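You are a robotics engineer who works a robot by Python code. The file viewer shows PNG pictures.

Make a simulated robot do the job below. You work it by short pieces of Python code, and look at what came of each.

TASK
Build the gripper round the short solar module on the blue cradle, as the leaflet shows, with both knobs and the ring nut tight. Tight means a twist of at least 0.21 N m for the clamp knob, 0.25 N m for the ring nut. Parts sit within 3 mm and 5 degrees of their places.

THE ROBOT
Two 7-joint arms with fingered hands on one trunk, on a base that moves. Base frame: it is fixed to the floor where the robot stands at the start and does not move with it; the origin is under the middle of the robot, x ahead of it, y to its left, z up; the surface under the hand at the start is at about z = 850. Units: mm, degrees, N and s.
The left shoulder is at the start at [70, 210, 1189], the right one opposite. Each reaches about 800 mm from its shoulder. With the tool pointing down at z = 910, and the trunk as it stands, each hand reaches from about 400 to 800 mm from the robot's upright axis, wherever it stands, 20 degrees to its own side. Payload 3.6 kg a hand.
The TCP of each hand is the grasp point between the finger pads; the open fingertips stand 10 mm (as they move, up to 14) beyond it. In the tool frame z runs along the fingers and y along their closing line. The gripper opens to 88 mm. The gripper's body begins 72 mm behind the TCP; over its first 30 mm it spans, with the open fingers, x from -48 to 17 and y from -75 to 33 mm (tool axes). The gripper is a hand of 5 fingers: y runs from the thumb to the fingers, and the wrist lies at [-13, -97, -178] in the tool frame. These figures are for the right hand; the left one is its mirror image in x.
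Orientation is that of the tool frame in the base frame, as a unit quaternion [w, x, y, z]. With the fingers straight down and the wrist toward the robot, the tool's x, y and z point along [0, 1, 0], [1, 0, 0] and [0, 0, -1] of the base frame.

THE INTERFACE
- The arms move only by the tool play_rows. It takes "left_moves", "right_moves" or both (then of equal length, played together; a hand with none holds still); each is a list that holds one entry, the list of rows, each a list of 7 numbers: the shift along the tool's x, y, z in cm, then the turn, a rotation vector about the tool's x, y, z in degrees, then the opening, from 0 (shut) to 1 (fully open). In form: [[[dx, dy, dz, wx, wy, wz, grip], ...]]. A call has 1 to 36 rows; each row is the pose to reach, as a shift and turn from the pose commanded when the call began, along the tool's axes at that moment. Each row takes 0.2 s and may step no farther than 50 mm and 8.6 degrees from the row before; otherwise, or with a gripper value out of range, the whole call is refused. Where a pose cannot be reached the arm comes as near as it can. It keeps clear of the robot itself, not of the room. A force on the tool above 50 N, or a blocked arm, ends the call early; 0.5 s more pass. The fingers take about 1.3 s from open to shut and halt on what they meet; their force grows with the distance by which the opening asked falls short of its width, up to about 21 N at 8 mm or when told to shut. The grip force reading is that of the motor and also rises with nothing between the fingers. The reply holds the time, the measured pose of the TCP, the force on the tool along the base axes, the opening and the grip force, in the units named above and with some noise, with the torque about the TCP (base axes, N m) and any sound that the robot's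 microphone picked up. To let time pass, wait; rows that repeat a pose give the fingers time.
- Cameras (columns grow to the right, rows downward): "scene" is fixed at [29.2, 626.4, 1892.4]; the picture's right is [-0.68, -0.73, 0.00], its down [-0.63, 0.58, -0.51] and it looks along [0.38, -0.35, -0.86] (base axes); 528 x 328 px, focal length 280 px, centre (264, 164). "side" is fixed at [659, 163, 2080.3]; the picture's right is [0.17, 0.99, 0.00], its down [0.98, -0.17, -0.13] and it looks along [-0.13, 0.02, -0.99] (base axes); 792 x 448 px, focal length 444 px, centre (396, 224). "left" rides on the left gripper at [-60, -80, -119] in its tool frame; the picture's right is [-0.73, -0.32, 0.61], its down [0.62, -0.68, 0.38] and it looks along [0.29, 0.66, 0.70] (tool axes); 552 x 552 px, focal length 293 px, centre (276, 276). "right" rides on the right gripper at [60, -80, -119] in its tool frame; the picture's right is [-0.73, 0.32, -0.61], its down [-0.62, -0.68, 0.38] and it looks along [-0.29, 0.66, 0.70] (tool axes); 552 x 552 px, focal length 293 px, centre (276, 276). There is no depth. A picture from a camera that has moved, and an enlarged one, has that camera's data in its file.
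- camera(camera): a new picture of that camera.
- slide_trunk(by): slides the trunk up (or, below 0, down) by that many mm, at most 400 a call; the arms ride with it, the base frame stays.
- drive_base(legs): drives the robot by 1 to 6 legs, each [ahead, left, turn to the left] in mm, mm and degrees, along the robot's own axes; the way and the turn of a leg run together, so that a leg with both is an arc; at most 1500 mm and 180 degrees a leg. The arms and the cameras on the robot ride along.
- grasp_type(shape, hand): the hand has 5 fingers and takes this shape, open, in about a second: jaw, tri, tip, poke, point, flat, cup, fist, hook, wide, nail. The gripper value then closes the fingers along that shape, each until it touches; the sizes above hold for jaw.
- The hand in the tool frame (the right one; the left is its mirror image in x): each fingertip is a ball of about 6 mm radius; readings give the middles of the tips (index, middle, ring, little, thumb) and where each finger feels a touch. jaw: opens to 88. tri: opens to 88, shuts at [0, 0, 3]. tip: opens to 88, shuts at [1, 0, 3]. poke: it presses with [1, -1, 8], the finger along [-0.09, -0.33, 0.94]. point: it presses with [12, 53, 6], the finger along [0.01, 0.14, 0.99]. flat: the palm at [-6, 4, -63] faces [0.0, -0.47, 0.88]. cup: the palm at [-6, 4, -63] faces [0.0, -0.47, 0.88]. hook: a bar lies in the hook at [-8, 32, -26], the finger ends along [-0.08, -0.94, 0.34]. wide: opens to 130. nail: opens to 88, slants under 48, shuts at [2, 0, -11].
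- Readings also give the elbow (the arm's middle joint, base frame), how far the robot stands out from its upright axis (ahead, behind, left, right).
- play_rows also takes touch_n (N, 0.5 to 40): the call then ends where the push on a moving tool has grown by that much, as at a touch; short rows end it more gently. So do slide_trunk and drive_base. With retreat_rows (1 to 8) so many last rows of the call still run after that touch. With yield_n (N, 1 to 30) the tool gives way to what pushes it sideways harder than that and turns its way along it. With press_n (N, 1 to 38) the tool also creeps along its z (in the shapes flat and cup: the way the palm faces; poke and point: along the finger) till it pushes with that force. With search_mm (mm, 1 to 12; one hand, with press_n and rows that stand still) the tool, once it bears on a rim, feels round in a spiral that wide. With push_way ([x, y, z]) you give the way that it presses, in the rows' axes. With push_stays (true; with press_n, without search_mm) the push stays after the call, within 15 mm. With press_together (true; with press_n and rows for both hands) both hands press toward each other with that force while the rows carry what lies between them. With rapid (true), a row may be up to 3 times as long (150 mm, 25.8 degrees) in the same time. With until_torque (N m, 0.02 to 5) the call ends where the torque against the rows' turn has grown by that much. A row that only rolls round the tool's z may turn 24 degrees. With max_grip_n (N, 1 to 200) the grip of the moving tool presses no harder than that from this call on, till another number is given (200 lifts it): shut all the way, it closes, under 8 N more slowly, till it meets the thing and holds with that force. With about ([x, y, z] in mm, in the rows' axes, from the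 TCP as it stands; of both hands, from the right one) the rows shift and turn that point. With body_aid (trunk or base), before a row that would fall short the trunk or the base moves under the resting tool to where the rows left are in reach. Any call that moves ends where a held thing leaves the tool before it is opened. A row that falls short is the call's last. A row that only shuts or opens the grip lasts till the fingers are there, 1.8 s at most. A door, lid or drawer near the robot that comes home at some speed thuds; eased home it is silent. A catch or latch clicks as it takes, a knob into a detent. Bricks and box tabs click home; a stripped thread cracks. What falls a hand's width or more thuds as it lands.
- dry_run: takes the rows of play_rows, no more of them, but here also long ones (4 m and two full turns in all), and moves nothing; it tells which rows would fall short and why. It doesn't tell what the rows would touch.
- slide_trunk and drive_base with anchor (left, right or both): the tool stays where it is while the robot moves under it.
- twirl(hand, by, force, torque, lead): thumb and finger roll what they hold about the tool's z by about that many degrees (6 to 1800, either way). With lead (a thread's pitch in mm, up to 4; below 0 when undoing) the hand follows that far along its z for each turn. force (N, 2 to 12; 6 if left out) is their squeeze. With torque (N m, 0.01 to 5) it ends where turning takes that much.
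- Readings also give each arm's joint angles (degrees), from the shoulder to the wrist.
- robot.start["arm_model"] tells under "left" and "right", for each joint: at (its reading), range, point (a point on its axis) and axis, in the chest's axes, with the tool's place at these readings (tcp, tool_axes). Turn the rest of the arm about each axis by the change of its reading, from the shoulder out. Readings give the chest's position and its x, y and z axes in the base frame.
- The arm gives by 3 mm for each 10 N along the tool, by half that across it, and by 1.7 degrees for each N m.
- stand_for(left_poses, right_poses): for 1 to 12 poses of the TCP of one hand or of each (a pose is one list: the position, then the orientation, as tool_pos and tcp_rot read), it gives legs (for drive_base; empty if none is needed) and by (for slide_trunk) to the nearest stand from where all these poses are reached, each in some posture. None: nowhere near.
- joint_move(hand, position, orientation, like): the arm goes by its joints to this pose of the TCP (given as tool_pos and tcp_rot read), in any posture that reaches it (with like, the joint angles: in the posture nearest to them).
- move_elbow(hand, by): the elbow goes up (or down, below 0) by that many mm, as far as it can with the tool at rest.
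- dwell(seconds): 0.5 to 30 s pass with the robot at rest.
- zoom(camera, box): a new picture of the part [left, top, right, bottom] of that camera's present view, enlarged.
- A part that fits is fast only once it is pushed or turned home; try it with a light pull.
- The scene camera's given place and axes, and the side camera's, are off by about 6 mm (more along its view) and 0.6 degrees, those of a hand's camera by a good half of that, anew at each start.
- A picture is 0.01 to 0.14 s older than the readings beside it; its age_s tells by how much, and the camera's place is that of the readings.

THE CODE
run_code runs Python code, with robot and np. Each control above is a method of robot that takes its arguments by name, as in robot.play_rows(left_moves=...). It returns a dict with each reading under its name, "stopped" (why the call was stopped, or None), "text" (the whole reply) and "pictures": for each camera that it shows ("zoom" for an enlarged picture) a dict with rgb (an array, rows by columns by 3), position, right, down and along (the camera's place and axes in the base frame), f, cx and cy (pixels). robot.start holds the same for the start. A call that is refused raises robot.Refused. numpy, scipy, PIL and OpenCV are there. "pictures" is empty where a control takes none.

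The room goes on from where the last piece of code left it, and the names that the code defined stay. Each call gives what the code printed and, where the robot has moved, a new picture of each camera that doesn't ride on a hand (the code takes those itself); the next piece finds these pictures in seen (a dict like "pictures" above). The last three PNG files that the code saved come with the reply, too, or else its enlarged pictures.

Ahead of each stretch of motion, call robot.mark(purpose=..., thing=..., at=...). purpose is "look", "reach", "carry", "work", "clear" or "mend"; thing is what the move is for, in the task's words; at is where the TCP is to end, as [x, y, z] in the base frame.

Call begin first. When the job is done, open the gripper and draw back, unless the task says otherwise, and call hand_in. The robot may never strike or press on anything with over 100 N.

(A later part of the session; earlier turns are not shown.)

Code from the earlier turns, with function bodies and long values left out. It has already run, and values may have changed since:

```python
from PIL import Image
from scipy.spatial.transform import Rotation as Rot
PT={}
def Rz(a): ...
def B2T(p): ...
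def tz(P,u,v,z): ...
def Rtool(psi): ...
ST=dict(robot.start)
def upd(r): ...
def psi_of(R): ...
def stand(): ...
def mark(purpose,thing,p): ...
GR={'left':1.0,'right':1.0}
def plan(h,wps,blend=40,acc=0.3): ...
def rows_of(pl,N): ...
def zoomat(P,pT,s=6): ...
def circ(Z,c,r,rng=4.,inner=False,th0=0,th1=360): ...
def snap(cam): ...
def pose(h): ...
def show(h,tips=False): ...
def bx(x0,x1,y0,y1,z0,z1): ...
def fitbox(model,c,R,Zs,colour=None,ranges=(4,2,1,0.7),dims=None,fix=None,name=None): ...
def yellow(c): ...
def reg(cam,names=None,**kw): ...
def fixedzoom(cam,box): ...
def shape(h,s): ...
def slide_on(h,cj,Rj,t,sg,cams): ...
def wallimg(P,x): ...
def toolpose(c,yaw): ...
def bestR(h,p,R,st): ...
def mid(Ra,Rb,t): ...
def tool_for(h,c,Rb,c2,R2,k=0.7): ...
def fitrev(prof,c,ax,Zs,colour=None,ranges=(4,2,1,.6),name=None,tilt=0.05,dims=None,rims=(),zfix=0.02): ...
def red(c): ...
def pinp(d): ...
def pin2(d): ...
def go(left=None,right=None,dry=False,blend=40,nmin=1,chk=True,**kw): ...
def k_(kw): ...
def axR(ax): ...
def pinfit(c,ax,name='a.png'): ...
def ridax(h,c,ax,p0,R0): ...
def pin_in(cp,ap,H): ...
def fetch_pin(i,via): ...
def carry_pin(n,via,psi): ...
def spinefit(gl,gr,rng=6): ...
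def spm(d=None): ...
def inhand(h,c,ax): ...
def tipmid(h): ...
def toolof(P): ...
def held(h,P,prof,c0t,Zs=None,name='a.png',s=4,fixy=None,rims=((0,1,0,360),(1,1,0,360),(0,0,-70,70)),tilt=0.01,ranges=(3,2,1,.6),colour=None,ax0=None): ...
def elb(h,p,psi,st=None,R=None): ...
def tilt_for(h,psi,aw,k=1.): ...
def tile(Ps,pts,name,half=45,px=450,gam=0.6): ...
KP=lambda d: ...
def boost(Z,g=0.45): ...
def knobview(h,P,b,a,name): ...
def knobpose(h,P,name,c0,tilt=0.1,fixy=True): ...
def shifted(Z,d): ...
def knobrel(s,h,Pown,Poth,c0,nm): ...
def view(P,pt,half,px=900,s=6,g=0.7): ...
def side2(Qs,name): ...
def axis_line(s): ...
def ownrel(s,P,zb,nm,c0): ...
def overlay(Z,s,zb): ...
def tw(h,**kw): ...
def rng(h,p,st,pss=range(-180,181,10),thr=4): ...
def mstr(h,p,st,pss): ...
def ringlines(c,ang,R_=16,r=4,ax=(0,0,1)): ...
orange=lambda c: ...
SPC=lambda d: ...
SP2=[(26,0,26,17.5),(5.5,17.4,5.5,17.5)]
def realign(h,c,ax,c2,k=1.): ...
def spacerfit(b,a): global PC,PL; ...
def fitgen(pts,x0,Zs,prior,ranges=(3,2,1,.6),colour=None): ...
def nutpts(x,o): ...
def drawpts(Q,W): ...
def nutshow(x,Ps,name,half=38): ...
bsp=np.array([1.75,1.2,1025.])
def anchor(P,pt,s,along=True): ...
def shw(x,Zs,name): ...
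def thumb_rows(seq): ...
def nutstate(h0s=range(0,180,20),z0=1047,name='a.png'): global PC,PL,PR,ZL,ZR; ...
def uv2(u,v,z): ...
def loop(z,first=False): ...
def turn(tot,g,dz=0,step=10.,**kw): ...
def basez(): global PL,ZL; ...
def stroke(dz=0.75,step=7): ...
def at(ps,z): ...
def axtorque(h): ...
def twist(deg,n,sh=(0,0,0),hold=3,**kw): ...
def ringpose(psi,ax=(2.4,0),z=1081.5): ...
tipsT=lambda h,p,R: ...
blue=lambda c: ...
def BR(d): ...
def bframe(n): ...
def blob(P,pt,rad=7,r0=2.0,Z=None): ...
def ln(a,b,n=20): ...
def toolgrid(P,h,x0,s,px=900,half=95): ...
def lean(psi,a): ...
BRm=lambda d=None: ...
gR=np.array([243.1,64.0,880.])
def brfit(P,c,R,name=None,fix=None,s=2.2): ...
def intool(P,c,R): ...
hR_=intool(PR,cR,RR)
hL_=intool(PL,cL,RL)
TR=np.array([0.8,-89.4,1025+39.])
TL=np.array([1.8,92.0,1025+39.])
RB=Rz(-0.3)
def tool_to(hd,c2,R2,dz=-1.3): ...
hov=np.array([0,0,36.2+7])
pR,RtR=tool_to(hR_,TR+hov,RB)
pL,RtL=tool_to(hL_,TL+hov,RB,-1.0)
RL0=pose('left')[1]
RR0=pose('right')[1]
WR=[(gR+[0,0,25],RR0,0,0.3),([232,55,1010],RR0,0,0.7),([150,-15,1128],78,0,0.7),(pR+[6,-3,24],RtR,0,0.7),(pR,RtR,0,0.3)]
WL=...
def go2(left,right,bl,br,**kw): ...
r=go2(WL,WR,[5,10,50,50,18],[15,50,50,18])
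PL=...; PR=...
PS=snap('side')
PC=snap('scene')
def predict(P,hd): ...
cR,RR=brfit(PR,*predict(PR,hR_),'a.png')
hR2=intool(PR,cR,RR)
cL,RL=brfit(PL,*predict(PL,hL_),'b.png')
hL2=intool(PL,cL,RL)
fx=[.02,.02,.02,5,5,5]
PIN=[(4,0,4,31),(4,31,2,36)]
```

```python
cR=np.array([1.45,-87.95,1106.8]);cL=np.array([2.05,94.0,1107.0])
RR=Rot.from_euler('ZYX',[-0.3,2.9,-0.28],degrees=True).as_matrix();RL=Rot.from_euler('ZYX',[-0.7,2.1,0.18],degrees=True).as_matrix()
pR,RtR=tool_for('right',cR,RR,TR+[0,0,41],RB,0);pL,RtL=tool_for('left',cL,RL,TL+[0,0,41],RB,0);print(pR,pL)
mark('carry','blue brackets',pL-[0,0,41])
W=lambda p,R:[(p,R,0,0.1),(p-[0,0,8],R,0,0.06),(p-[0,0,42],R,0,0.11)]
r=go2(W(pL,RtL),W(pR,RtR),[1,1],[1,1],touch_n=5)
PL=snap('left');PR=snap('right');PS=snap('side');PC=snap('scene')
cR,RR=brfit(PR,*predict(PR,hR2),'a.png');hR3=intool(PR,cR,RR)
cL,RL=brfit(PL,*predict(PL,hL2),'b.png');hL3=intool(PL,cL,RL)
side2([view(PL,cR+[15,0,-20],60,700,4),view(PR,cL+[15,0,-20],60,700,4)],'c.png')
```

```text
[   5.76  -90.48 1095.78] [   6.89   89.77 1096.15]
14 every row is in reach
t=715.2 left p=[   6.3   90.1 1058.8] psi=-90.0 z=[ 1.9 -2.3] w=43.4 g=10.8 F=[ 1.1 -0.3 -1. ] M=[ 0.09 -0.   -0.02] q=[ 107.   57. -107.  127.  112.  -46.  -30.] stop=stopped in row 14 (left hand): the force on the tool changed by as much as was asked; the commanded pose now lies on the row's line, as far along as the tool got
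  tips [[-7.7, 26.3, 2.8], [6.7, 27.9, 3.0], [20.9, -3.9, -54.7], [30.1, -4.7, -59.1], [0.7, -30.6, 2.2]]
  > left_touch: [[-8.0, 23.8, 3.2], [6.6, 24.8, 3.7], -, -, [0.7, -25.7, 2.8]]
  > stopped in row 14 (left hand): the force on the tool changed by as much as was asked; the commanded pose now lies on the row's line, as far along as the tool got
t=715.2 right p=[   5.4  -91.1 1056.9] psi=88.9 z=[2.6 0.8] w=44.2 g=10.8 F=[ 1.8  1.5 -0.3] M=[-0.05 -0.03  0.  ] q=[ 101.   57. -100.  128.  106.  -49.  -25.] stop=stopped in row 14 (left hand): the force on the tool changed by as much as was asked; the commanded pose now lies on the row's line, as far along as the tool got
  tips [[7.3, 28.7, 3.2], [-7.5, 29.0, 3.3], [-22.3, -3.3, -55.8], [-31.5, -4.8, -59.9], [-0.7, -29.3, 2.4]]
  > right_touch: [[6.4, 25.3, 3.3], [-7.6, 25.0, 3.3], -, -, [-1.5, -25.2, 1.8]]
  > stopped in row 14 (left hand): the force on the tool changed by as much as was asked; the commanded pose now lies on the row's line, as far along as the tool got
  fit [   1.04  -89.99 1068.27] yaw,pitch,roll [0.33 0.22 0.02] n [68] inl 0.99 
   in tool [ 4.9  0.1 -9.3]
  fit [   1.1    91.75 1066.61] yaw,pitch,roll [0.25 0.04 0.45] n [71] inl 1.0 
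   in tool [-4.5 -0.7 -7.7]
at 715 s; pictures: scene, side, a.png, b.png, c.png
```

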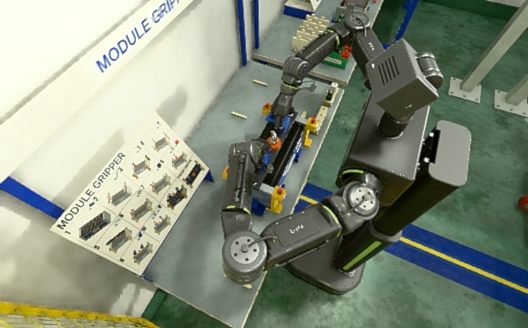

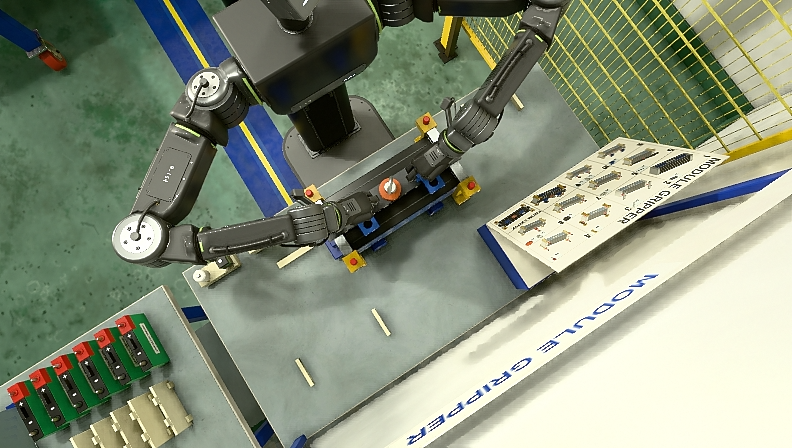

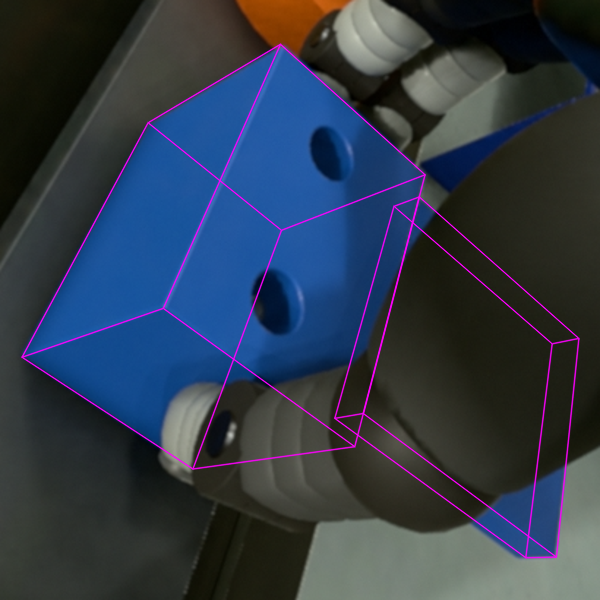

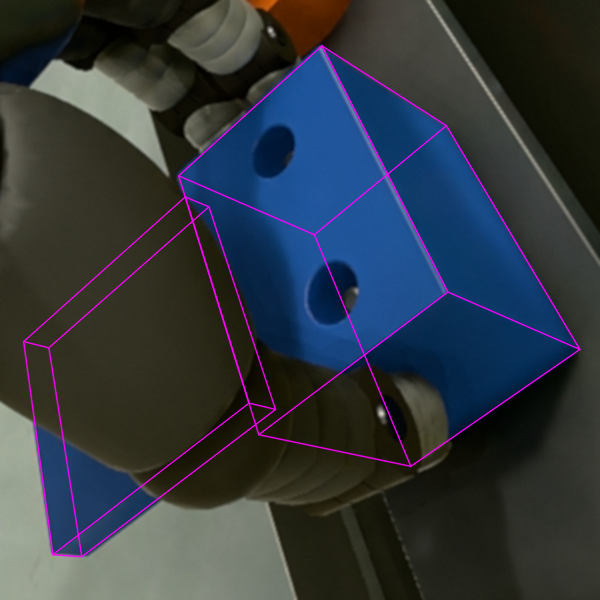

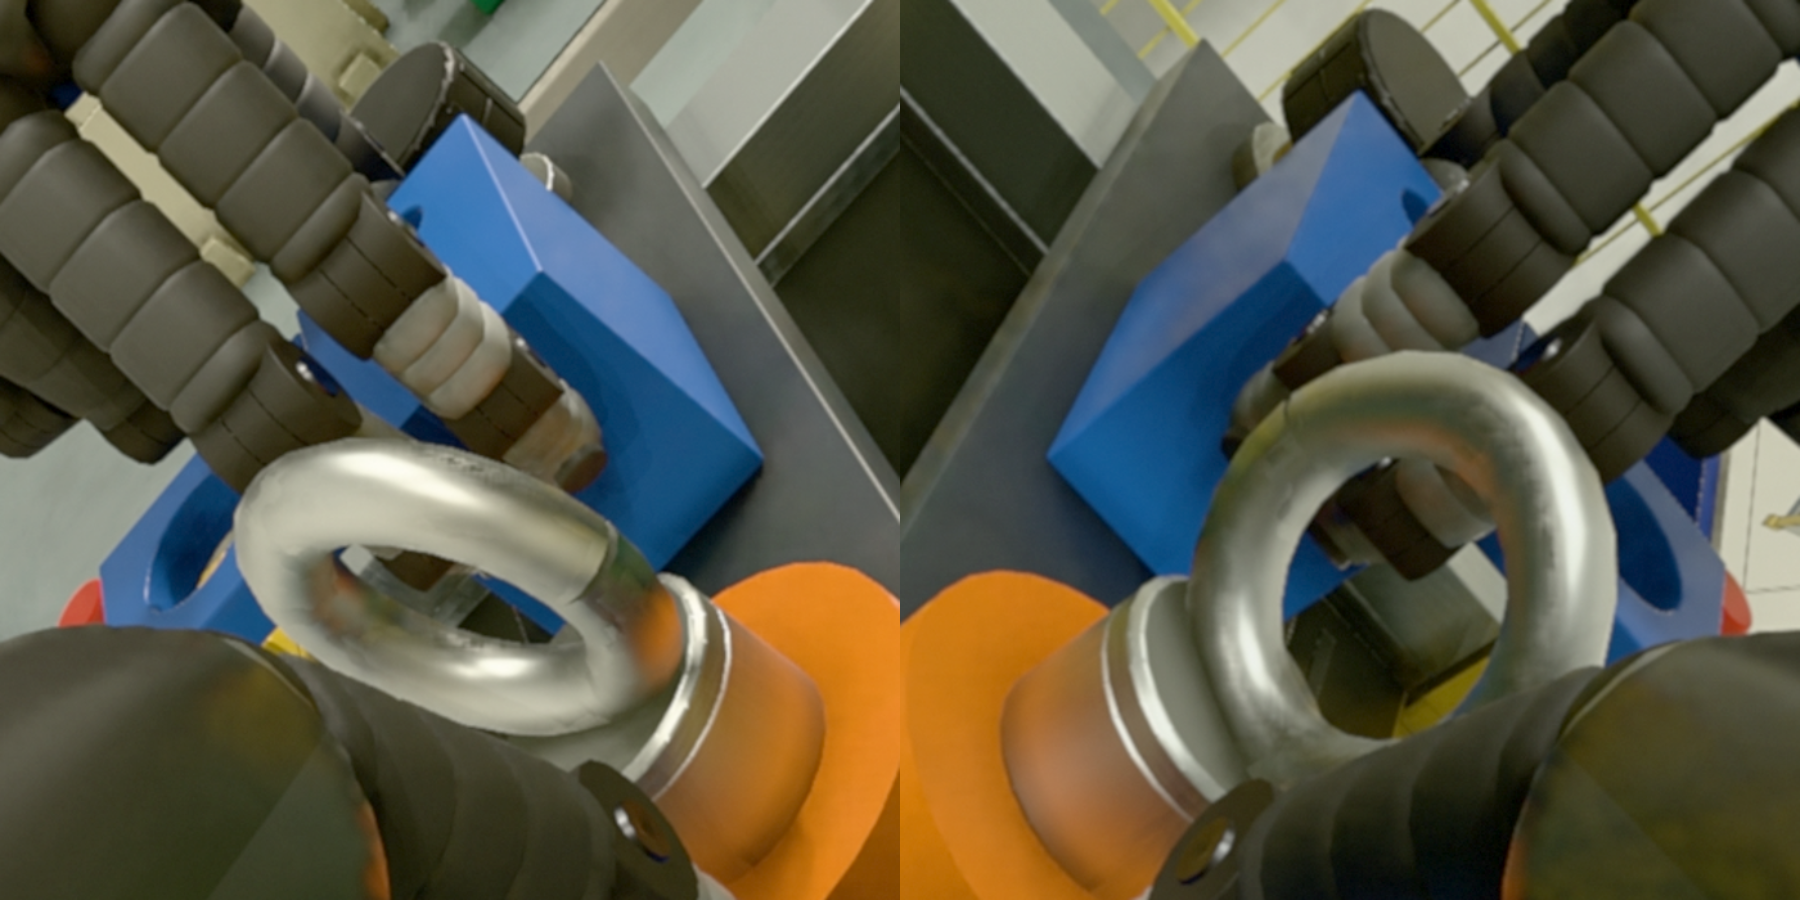

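```python
def down(h,d,n=3,hold=2):
    p,R=pose(h);s=R.T@np.array([0,0,-d])/10
    rw=[[*(s*(i+1)/n),0,0,0,GR[h]] for i in range(n)];return [[float(x) for x in k] for k in rw+[rw[-1]]*hold]
mark('work','blue brackets',pose('left')[0]-[0,0,4])
r=upd(robot.play_rows(left_moves=[down('left',4.5)],right_moves=[down('right',3.5)],touch_n=10));show('left',True);show('right',True)
PL=snap('left');PR=snap('right');PS=snap('side');PC=snap('scene')
cR,RR=brfit(PR,*predict(PR,hR3));hR4=intool(PR,cR,RR)
cL,RL=brfit(PL,*predict(PL,hL3));hL4=intool(PL,cL,RL)
cR2,_=fitbox(BRm,cR,RR,[zoomat(PS,cR+[30,0,-10],6),zoomat(PC,cR+[20,0,-15],6)],blue,(3,2,1,.6),name='a.png',fix=fx)
side2([view(PL,cR+[15,0,-20],60,700,4),view(PR,cL+[15,0,-20],60,700,4)],'c.png')
```

```text
t=716.4 left p=[   6.    88.9 1057.3] psi=-90.0 z=[ 2.  -2.3] w=43.7 g=10.8 F=[ 2.2 -0.8  8.9] M=[ 0.1  -0.05 -0.01] q=[ 106.   57. -107.  127.  112.  -45.  -30.] stop=None
  tips [[-7.2, 27.6, 2.9], [6.7, 27.9, 3.0], [20.9, -3.9, -54.7], [30.1, -4.7, -59.1], [0.1, -29.3, 3.2]]
  > left_mean force: [2.68, 0.88, 7.9]
  > left_touch: [[-6.7, 23.9, 2.9], [7.2, 24.0, 3.2], -, -, [0.1, -25.4, 3.5]]
t=716.4 right p=[   5.1  -91.4 1056.4] psi=88.9 z=[2.8 0.9] w=44.8 g=11.1 F=[2.8 1.7 4.2] M=[-0.06  0.    0.06] q=[ 100.   57. -100.  128.  106.  -49.  -25.] stop=None
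  tips [[6.9, 28.8, 3.4], [-7.5, 29.0, 3.3], [-22.3, -3.3, -55.8], [-31.5, -4.8, -59.9], [-0.7, -27.6, 1.4]]
  > right_mean force: [1.97, 2.93, 3.37]
  > right_touch: [[7.0, 25.0, 3.2], [-7.8, 26.1, 2.3], -, -, [-1.4, -24.1, 2.8]]
  fit [   1.42  -90.42 1067.81] yaw,pitch,roll [ 0.28  0.24 -0.31] n [68] inl 0.97 
   in tool [  4.3   0.5 -10. ]
  fit [   2.37   90.66 1067.46] yaw,pitch,roll [0.22 0.12 0.51] n [71] inl 0.99 
   in tool [-4.  -0.7 -8.9]
  fit [   1.47  -89.37 1066.59] yaw,pitch,roll [ 0.17  0.31 -0.28] n [44, 79] inl 0.91
at 716 s; pictures: scene, side, a.png, c.png
```

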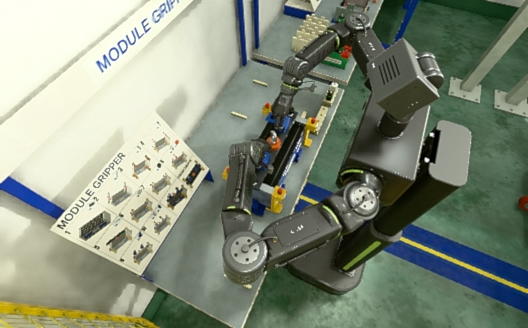

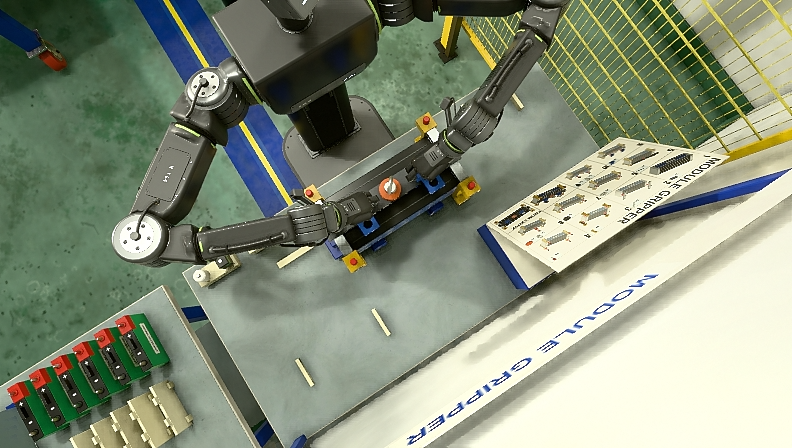

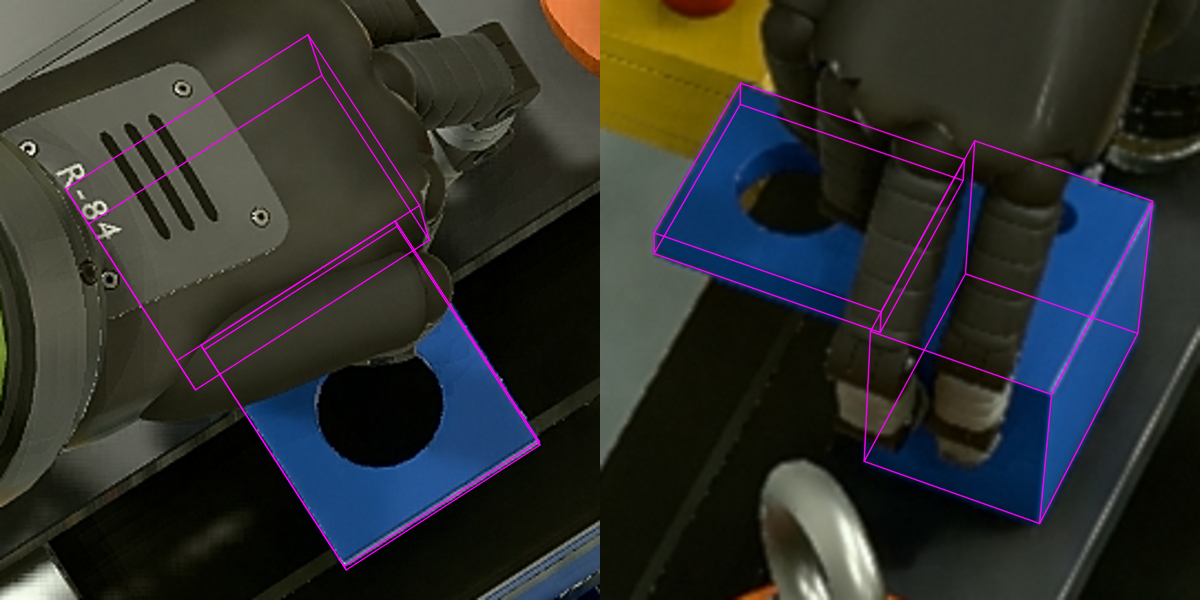

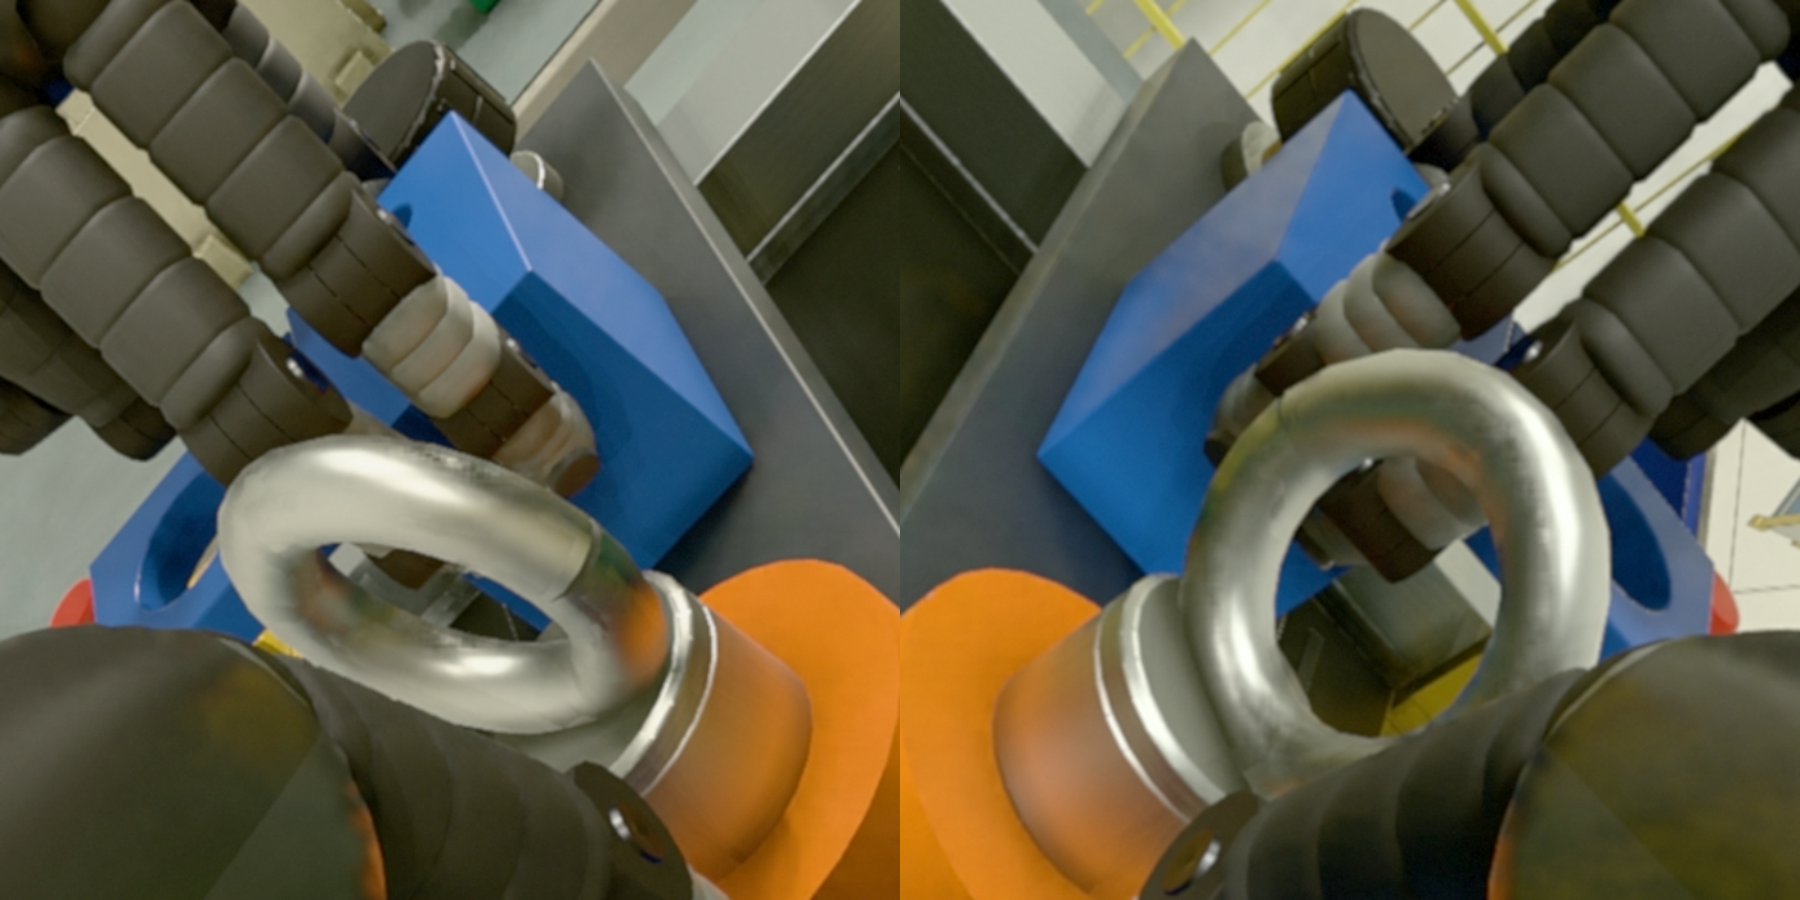

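```python
try: print(spm(None))
except Exception as e: print(e)
side2([view(PL,[-10,-110,1030],85,900,3),view(PR,[-10,112,1030],85,900,3)],'c.png')
```

```text
[array([[ -27. , -189.5,  -10. ],
       [  27. ,  189.5,    0. ]])]
at 716 s; pictures: c.png
```

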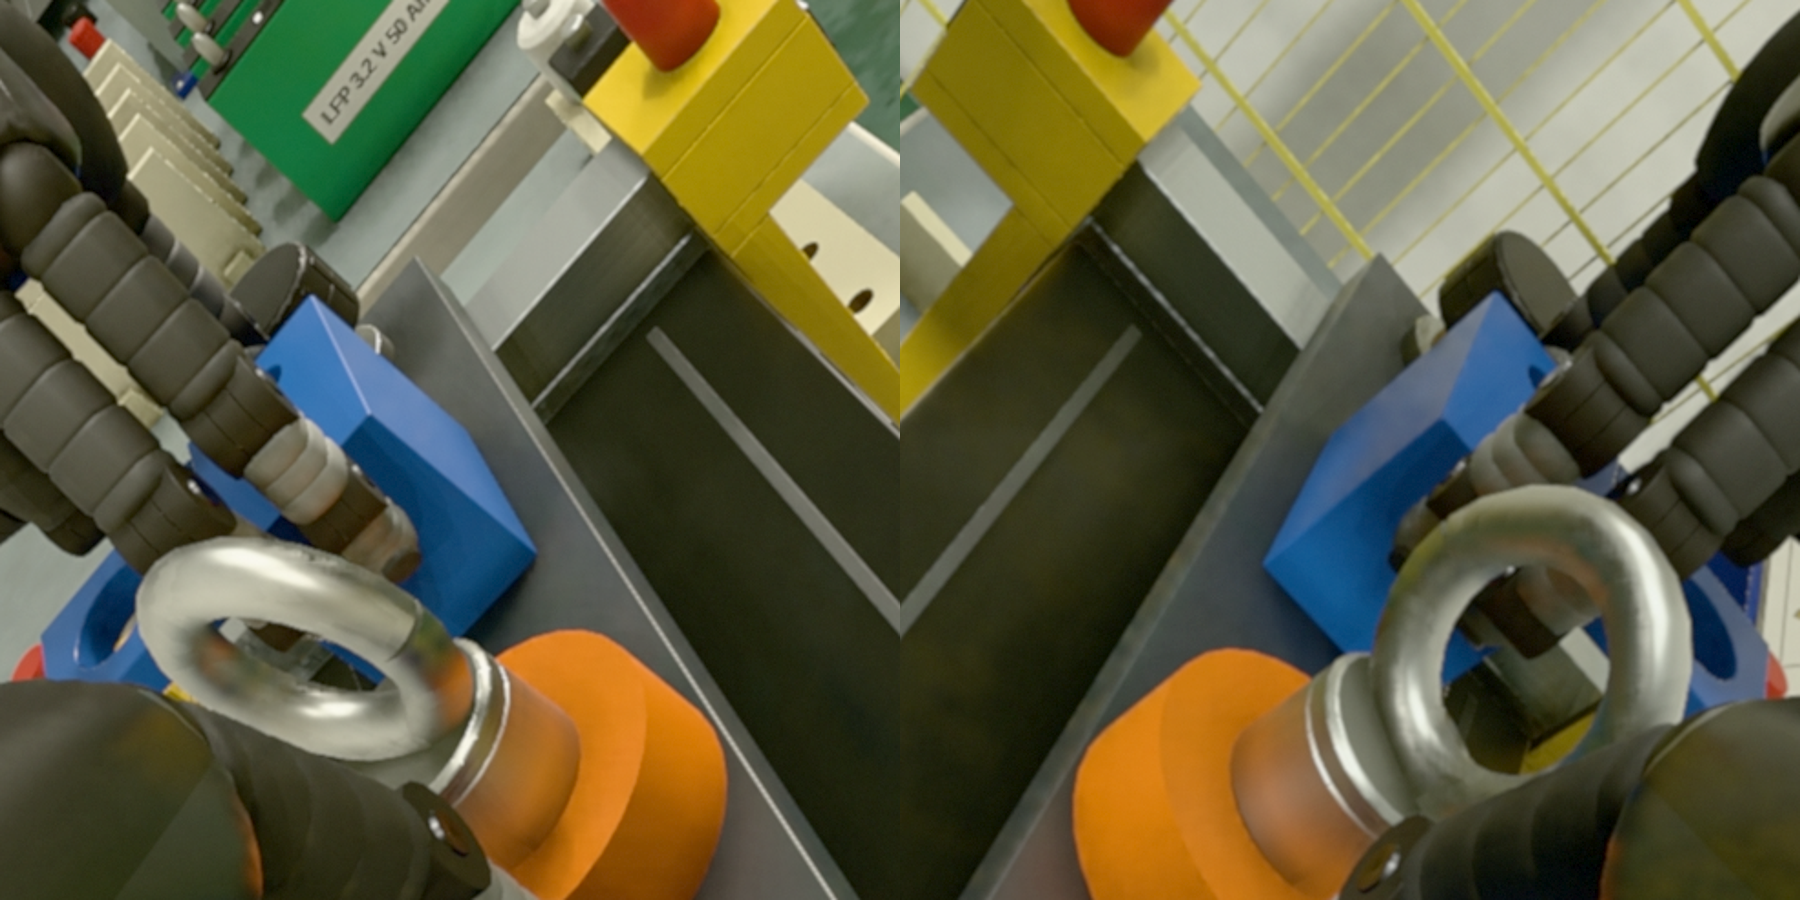

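```python
def aty(Q,u,v,y):
    a=tz(Q,u,v,1000);b=tz(Q,u,v,1050);return a+(b-a)*(y-a[1])/(b[1]-a[1])
QL=view(PL,[-10,-110,1030],85,900,3);QR=view(PR,[-10,112,1030],85,900,3);print(QL['rgb'].shape)
print('right bracket: spine corner',aty(QL,416,257,1.3-189.5),'bottom corner',aty(QL,537,551,-89.4+25),'top corner',aty(QL,371,415,-89.4+25),'far top',aty(QL,314,295,-89.4-25))
print('left bracket: spine corner',aty(QR,480,254,1.3+189.5),'bottom corner',aty(QR,364,563,92-25),'top corner',aty(QR,545,418,92-25),'far top',aty(QR,596,292,92+25))
for P in(PL,PR):
    Z=zoomat(P,bsp+[0,0,10],4);fitrev(SP2[:1],[1.3,1.3,1025],(0,0,1),[Z],orange,(3,2,1,.6),None,tilt=3,rims=[(0,0,-80,80)],zfix=0.02)
```

```text
(900, 900, 3)
right bracket: spine corner [ -24.49 -188.2  1027.78] bottom corner [ -14.35  -64.4  1029.3 ] top corner [ -13.91  -64.4  1067.83] far top [ -14.46 -114.4  1067.68]
left bracket: spine corner [ -23.55  190.8  1026.64] bottom corner [ -13.64   67.   1027.51] top corner [ -13.05   67.   1067.15] far top [ -13.66  117.   1066.84]
  rev [   2.19    3.39 1031.61] tilt [-0. -0.] n [17] inl 1.0 
  rev [   2.41   -1.29 1028.37] tilt [-0.   -0.01] n [16] inl 1.0
at 716 s; pictures: 3419_zoom.png, 3420_zoom.png, 3421_zoom.png
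```

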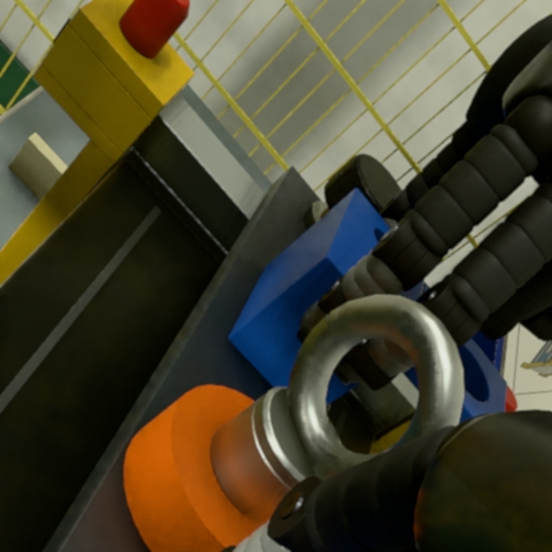

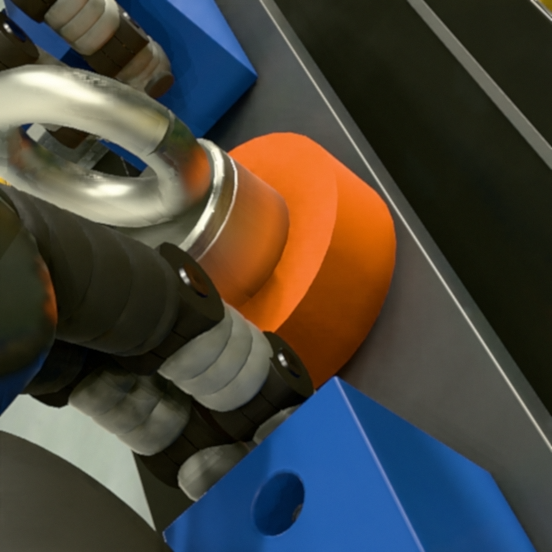

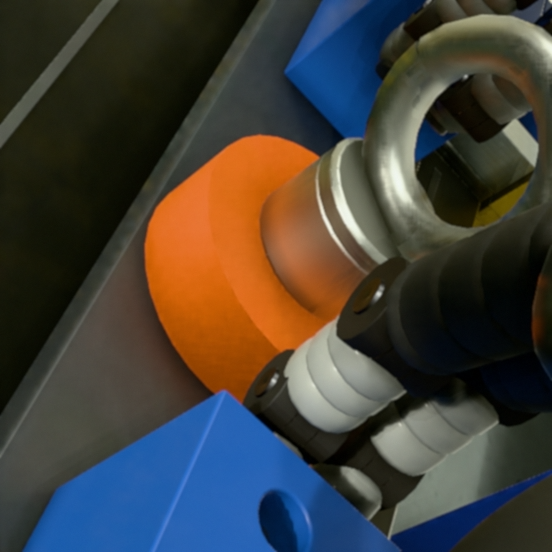

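```python
sb=B2T(PT['SB']);sw=B2T(PT['SW']);print(sb,sw)
tile([PS,PC,PL],[sb-[0,0,15],sw-[0,0,15]],'a.png',45,600)
A=robot.zoom(camera='side',box=[480,205,540,239])['pictures']['zoom']
Image.fromarray(np.asarray(A['rgb'])).resize((1584,896),Image.LANCZOS).save('b.png')
```

```text
[ -98.   -457.97  928.49] [ -98.13 -528.35  920.02]
at 716 s; pictures: a.png, b.png
```

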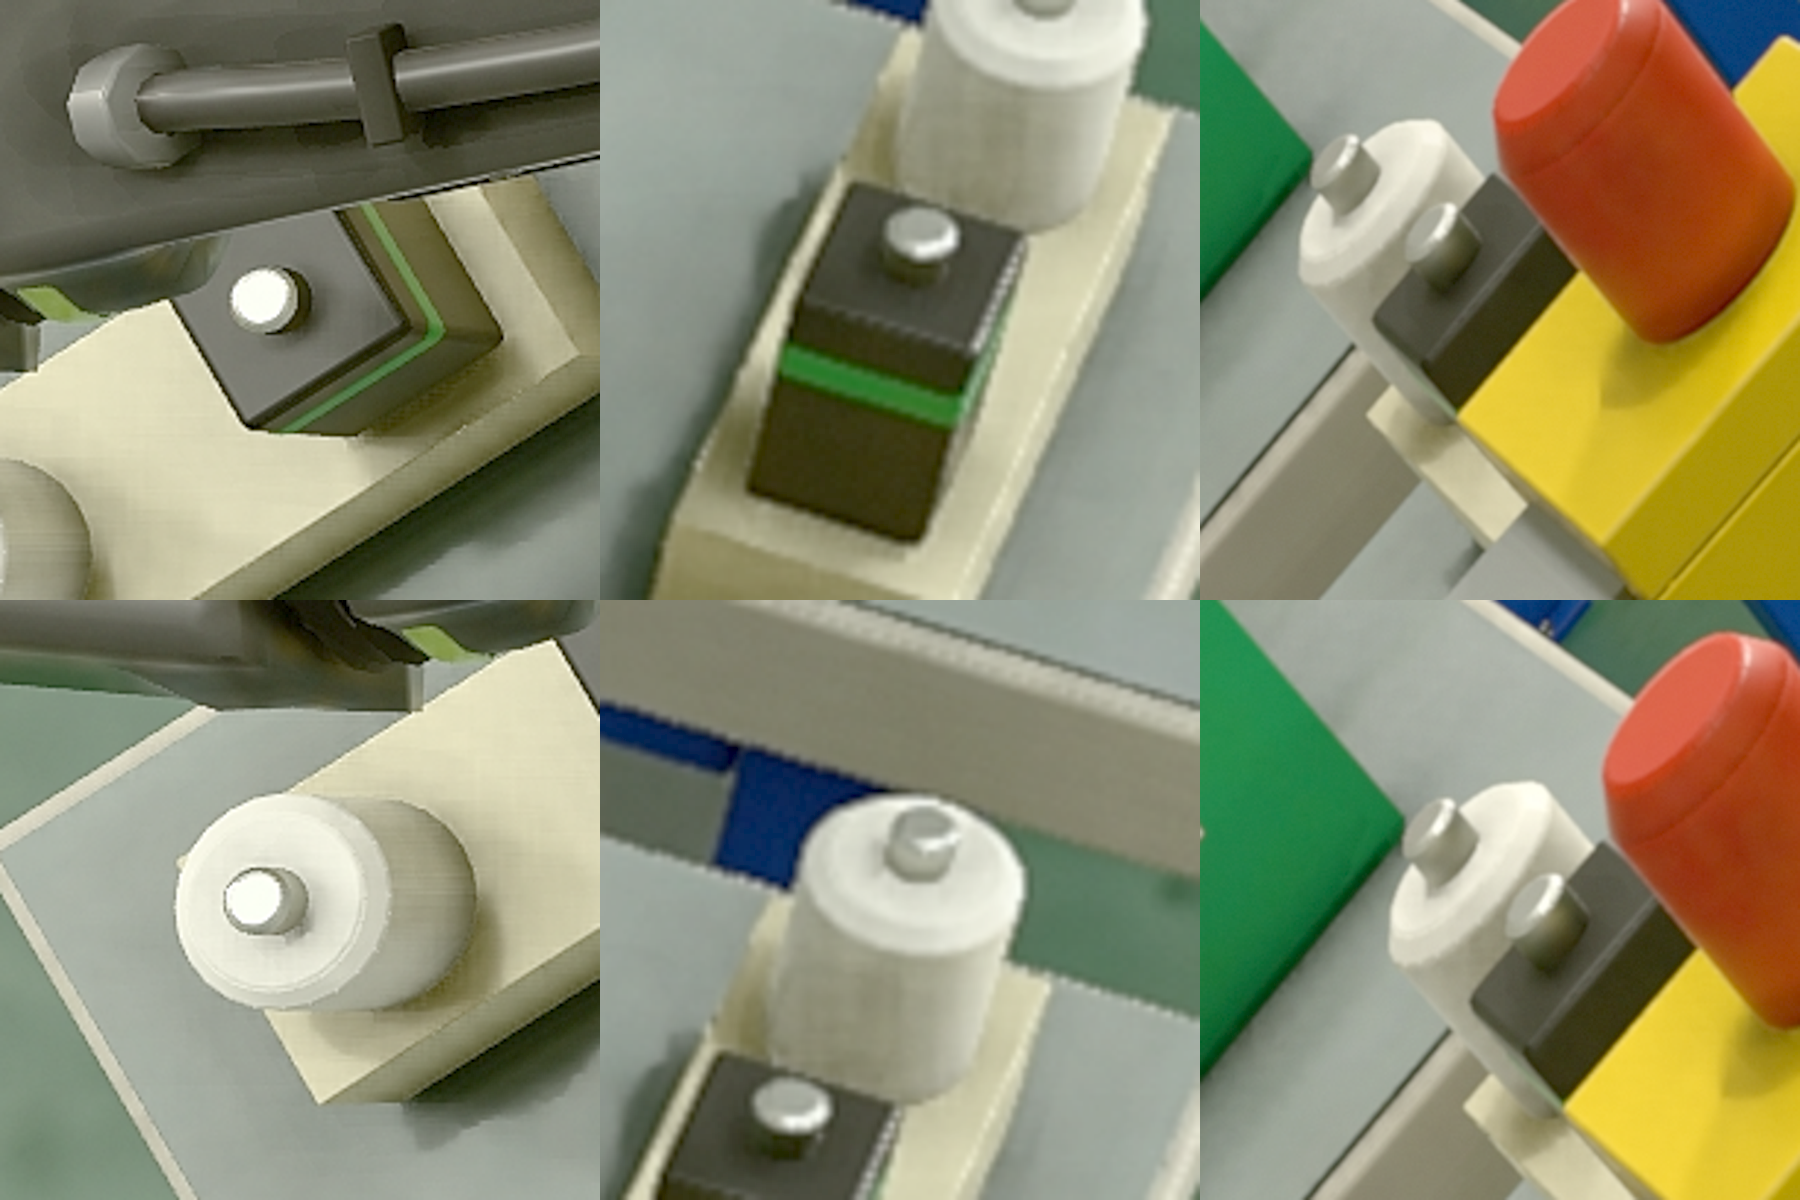

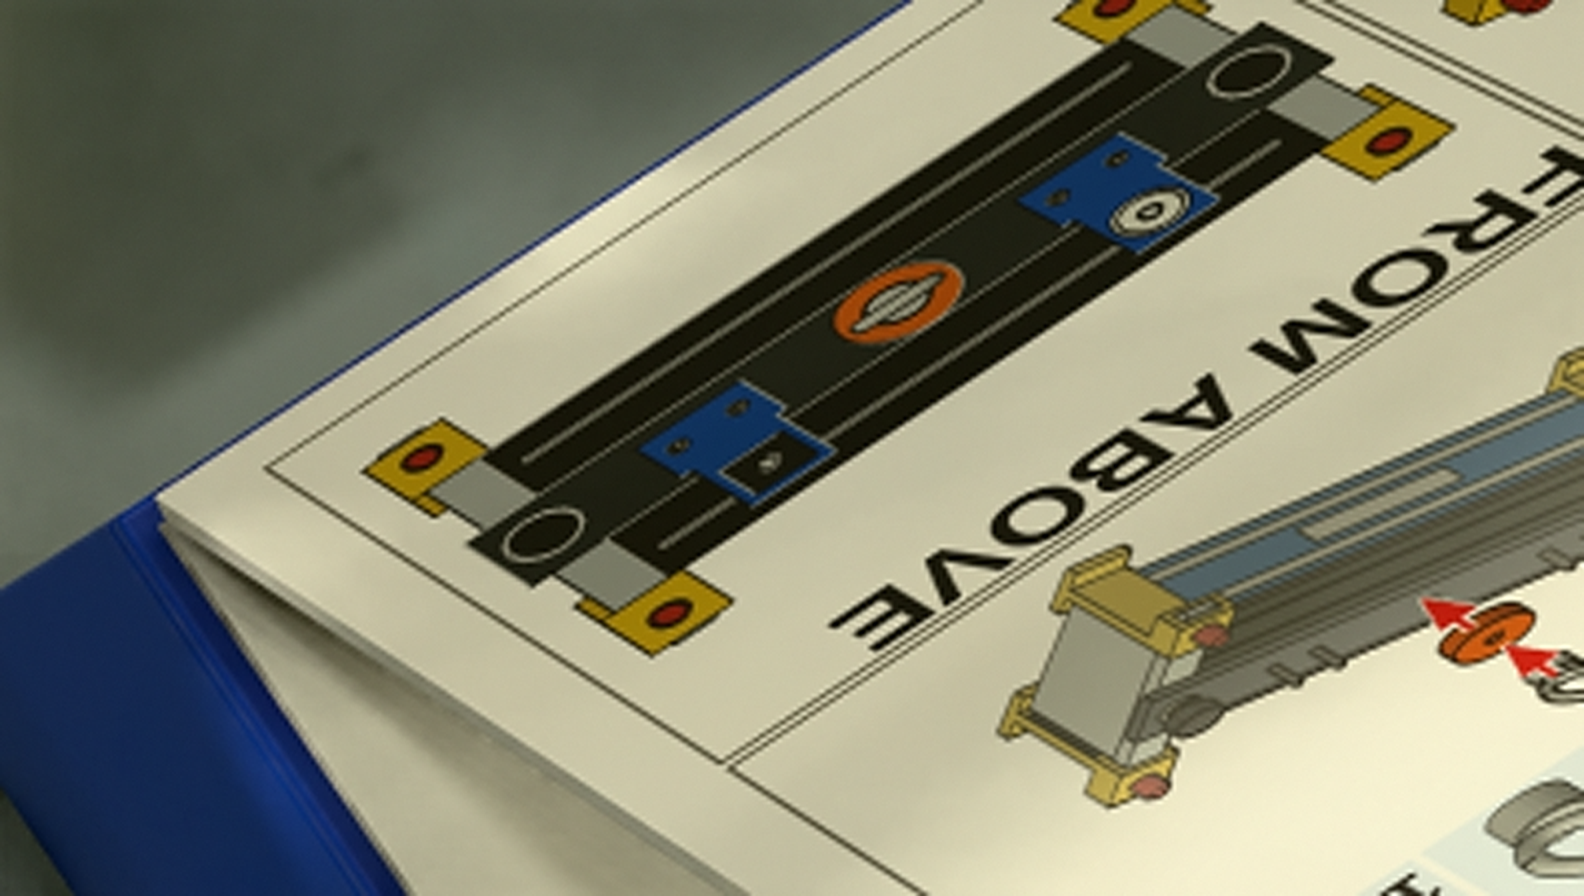

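```python
WS=lambda d:[(d[0],0,d[0],d[1]),(d[0],d[1],d[0]-2.5,d[1]+2.5),(4.5,d[1]+2.5,4.5,d[1]+2.5+d[2])]
Zs=[zoomat(PS,sw-[0,0,20],6),zoomat(PC,sw-[0,0,20],6)]
cw,aw,dw=fitrev(WS,sw-[0,0,40],(0,0,1),Zs,None,(3,2,1,.6),'a.png',tilt=3,dims=[15.5,30,8],rims=[(0,0,-80,80),(1,1,0,360),(2,1,0,360)])
SBm=lambda d:[bx(-d[0],d[0],-d[1],d[1],0,d[2])]
dark=lambda c:(c.max(-1)<95)
Zs=[zoomat(PS,sb-[0,0,20],6),zoomat(PC,sb-[0,0,20],6)]
cb,Rb,db=fitbox(SBm,sb-[0,0,48],Rz(0),Zs,dark,(3,2,1,.6),dims=[15,15,40],name='b.png',fix=[.02,.02,.02,1,1,.02])
st=stand()
for nm,p in(('pickW',[-98,-528,900]),('placeW',[48,92,1086]),('pickB',[-98,-458,905]),('placeB',[47,-89,1092])):
    print(nm,mstr('right',p,st,[0,15,30,45,60,75,90,105]))
```

```text
rev [ -98.52 -529.18  879.7 ] tilt [ 0.43 -0.28] n [114, 118] inl 0.91 [16.13 31.01  5.47]
  fit [ -97.77 -457.95  881.  ] yaw,pitch,roll [ 1.32 -0.73  0.17] n [61, 71] inl 0.94 [14.21 14.23 39.53]
pickW 0:31 15:31 30:33 45:30 60:22 75:17 90:12 105:9
placeW 0:19 15:25 30:30 45:30 60:33 75:37 90:39 105:32
pickB 0:17 15:22 30:28 45:33 60:31 75:24 90:20 105:17
placeB 0:10 15:9 30:10 45:14 60:18 75:24 90:30 105:25
at 716 s; pictures: a.png, b.png
```

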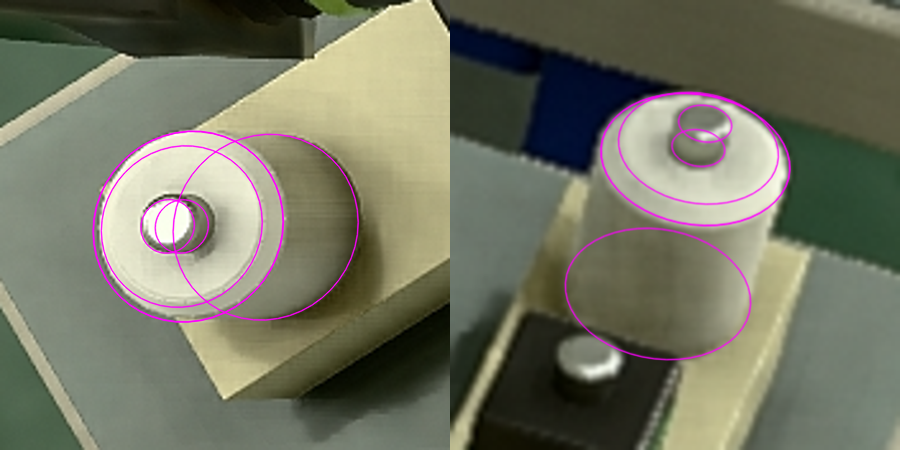

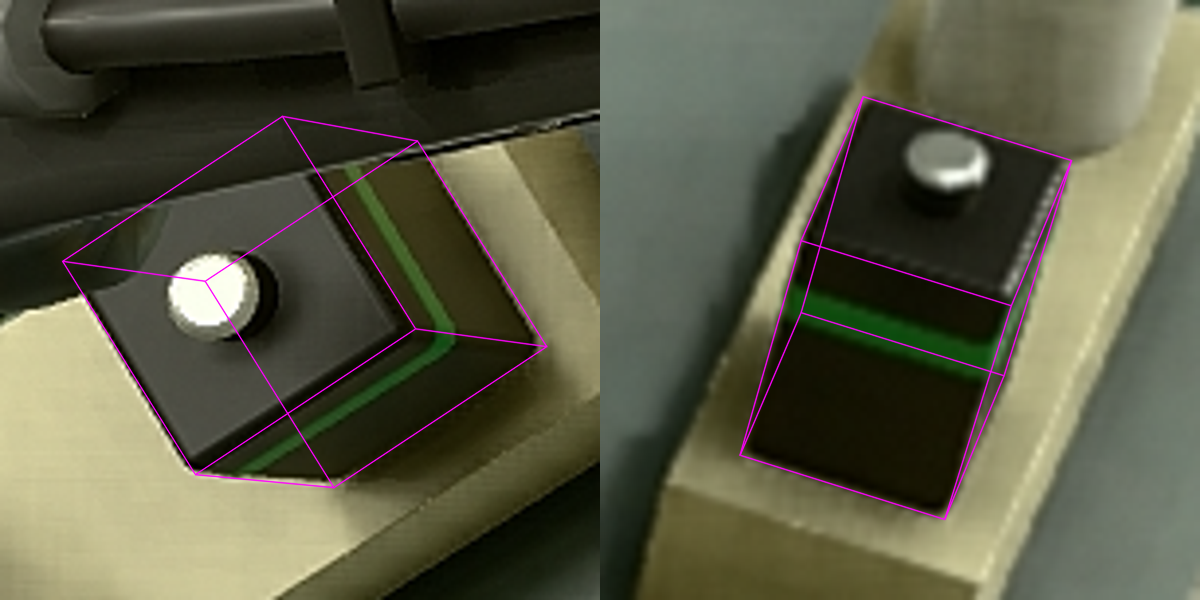

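```python
def camuv(h,p,R,pts):
    sg=1 if h=='right' else -1
    o=p+R@[60*sg,-80,-119];A=np.array([[-.73,.32*sg,-.61*sg],[-.62*sg,-.68,.38],[-.29*sg,.66,.70]]);q=(np.array(pts)-o)@R@A.T;return (276+293*q[:,:2]/q[:,2:]).round()
pk=np.array([80,290,1115.]);print(camuv('left',pk,Rtool(-90),[[48,92,1066],[48,92,1110],[47,-89,1066],[47,-89,1110]]))
mark('clear','blue brackets',pk)
rw=[[0,0,0,0,0,0,0.68]]
r=upd(robot.play_rows(left_moves=[rw],right_moves=[rw]));GR['left']=GR['right']=0.68;show('left');show('right')
if min(ST['left_width'],ST['right_width'])>55:
    hW=np.array([-98.4,-529,955.])
    pl_,Rl_=pose('left');pr_,Rr_=pose('right')
    WL=[(pl_+[0,0,50],Rl_,0.68,0.35),(pk,-90,0.68,0.7)]
    WR=[(pr_+[0,0,52],Rr_,0.68,0.35),([-60,-380,1105],55,0.58,1),(hW+[0,0,50],40,0.55,1),(hW,40,0.55,0.6)]
    mark('reach','white sensor',[-98.4,-529,900])
    r=go2(WL,WR,[16],[16,70,40])
    PL=snap('left');PR=snap('right');side2([PL,PR],'a.png');print(B2T(ST['right_elbow']))
```

```text
[[269. 174.]
 [240. 145.]
 [232. 118.]
 [209.  93.]]
t=718.8 left p=[   6.4   88.8 1058.4] psi=-90.0 z=[ 1.9 -2.3] w=59.0 g=0.2 F=[ 1.1 -0.4 -0.1] M=[0.01 0.01 0.  ] q=[ 106.   57. -107.  127.  112.  -46.  -30.] stop=None
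  > left_mean force: [0.37, -0.01, 0.1]
t=718.8 right p=[   5.8  -91.5 1058.1] psi=88.9 z=[2.7 1. ] w=60.3 g=0.1 F=[ 0.2  0.1 -0.4] M=[-0.02  0.01  0.02] q=[ 100.   57. -100.  128.  106.  -49.  -25.] stop=None
  > right_mean force: [0.17, 0.78, -0.06]
18 every row is in reach
t=723.0 left p=[  80.2  289.6 1115. ] psi=-90.1 z=[-0.  -0.2] w=59.0 g=0.0 F=[-0.5 -0.3  0.6] M=[ 0.04 -0.01  0.02] q=[ 107.   70. -100.   97.  130.  -79.  -65.] stop=None
  tips [[-7.2, 36.4, 4.2], [6.5, 34.9, 2.9], [21.1, -6.0, -47.2], [29.8, -6.8, -51.8], [-0.1, -35.0, 3.7]]
t=723.0 right p=[ -97.5 -528.   954.4] psi=39.8 z=[0. 0.] w=48.8 g=0.0 F=[-0.1 -0.4 -0.4] M=[-0.01 -0.03  0.  ] q=[  96.  118. -110.  101.  120.  -59.  -70.] stop=None
  tips [[7.5, 29.8, 3.3], [-7.7, 30.7, 3.8], [-21.4, -5.6, -46.8], [-30.6, -6.7, -51.6], [-0.6, -30.6, 1.3]]
[-428.55 -494.52 1203.4 ]
at 723 s; pictures: scene, side, a.png
```

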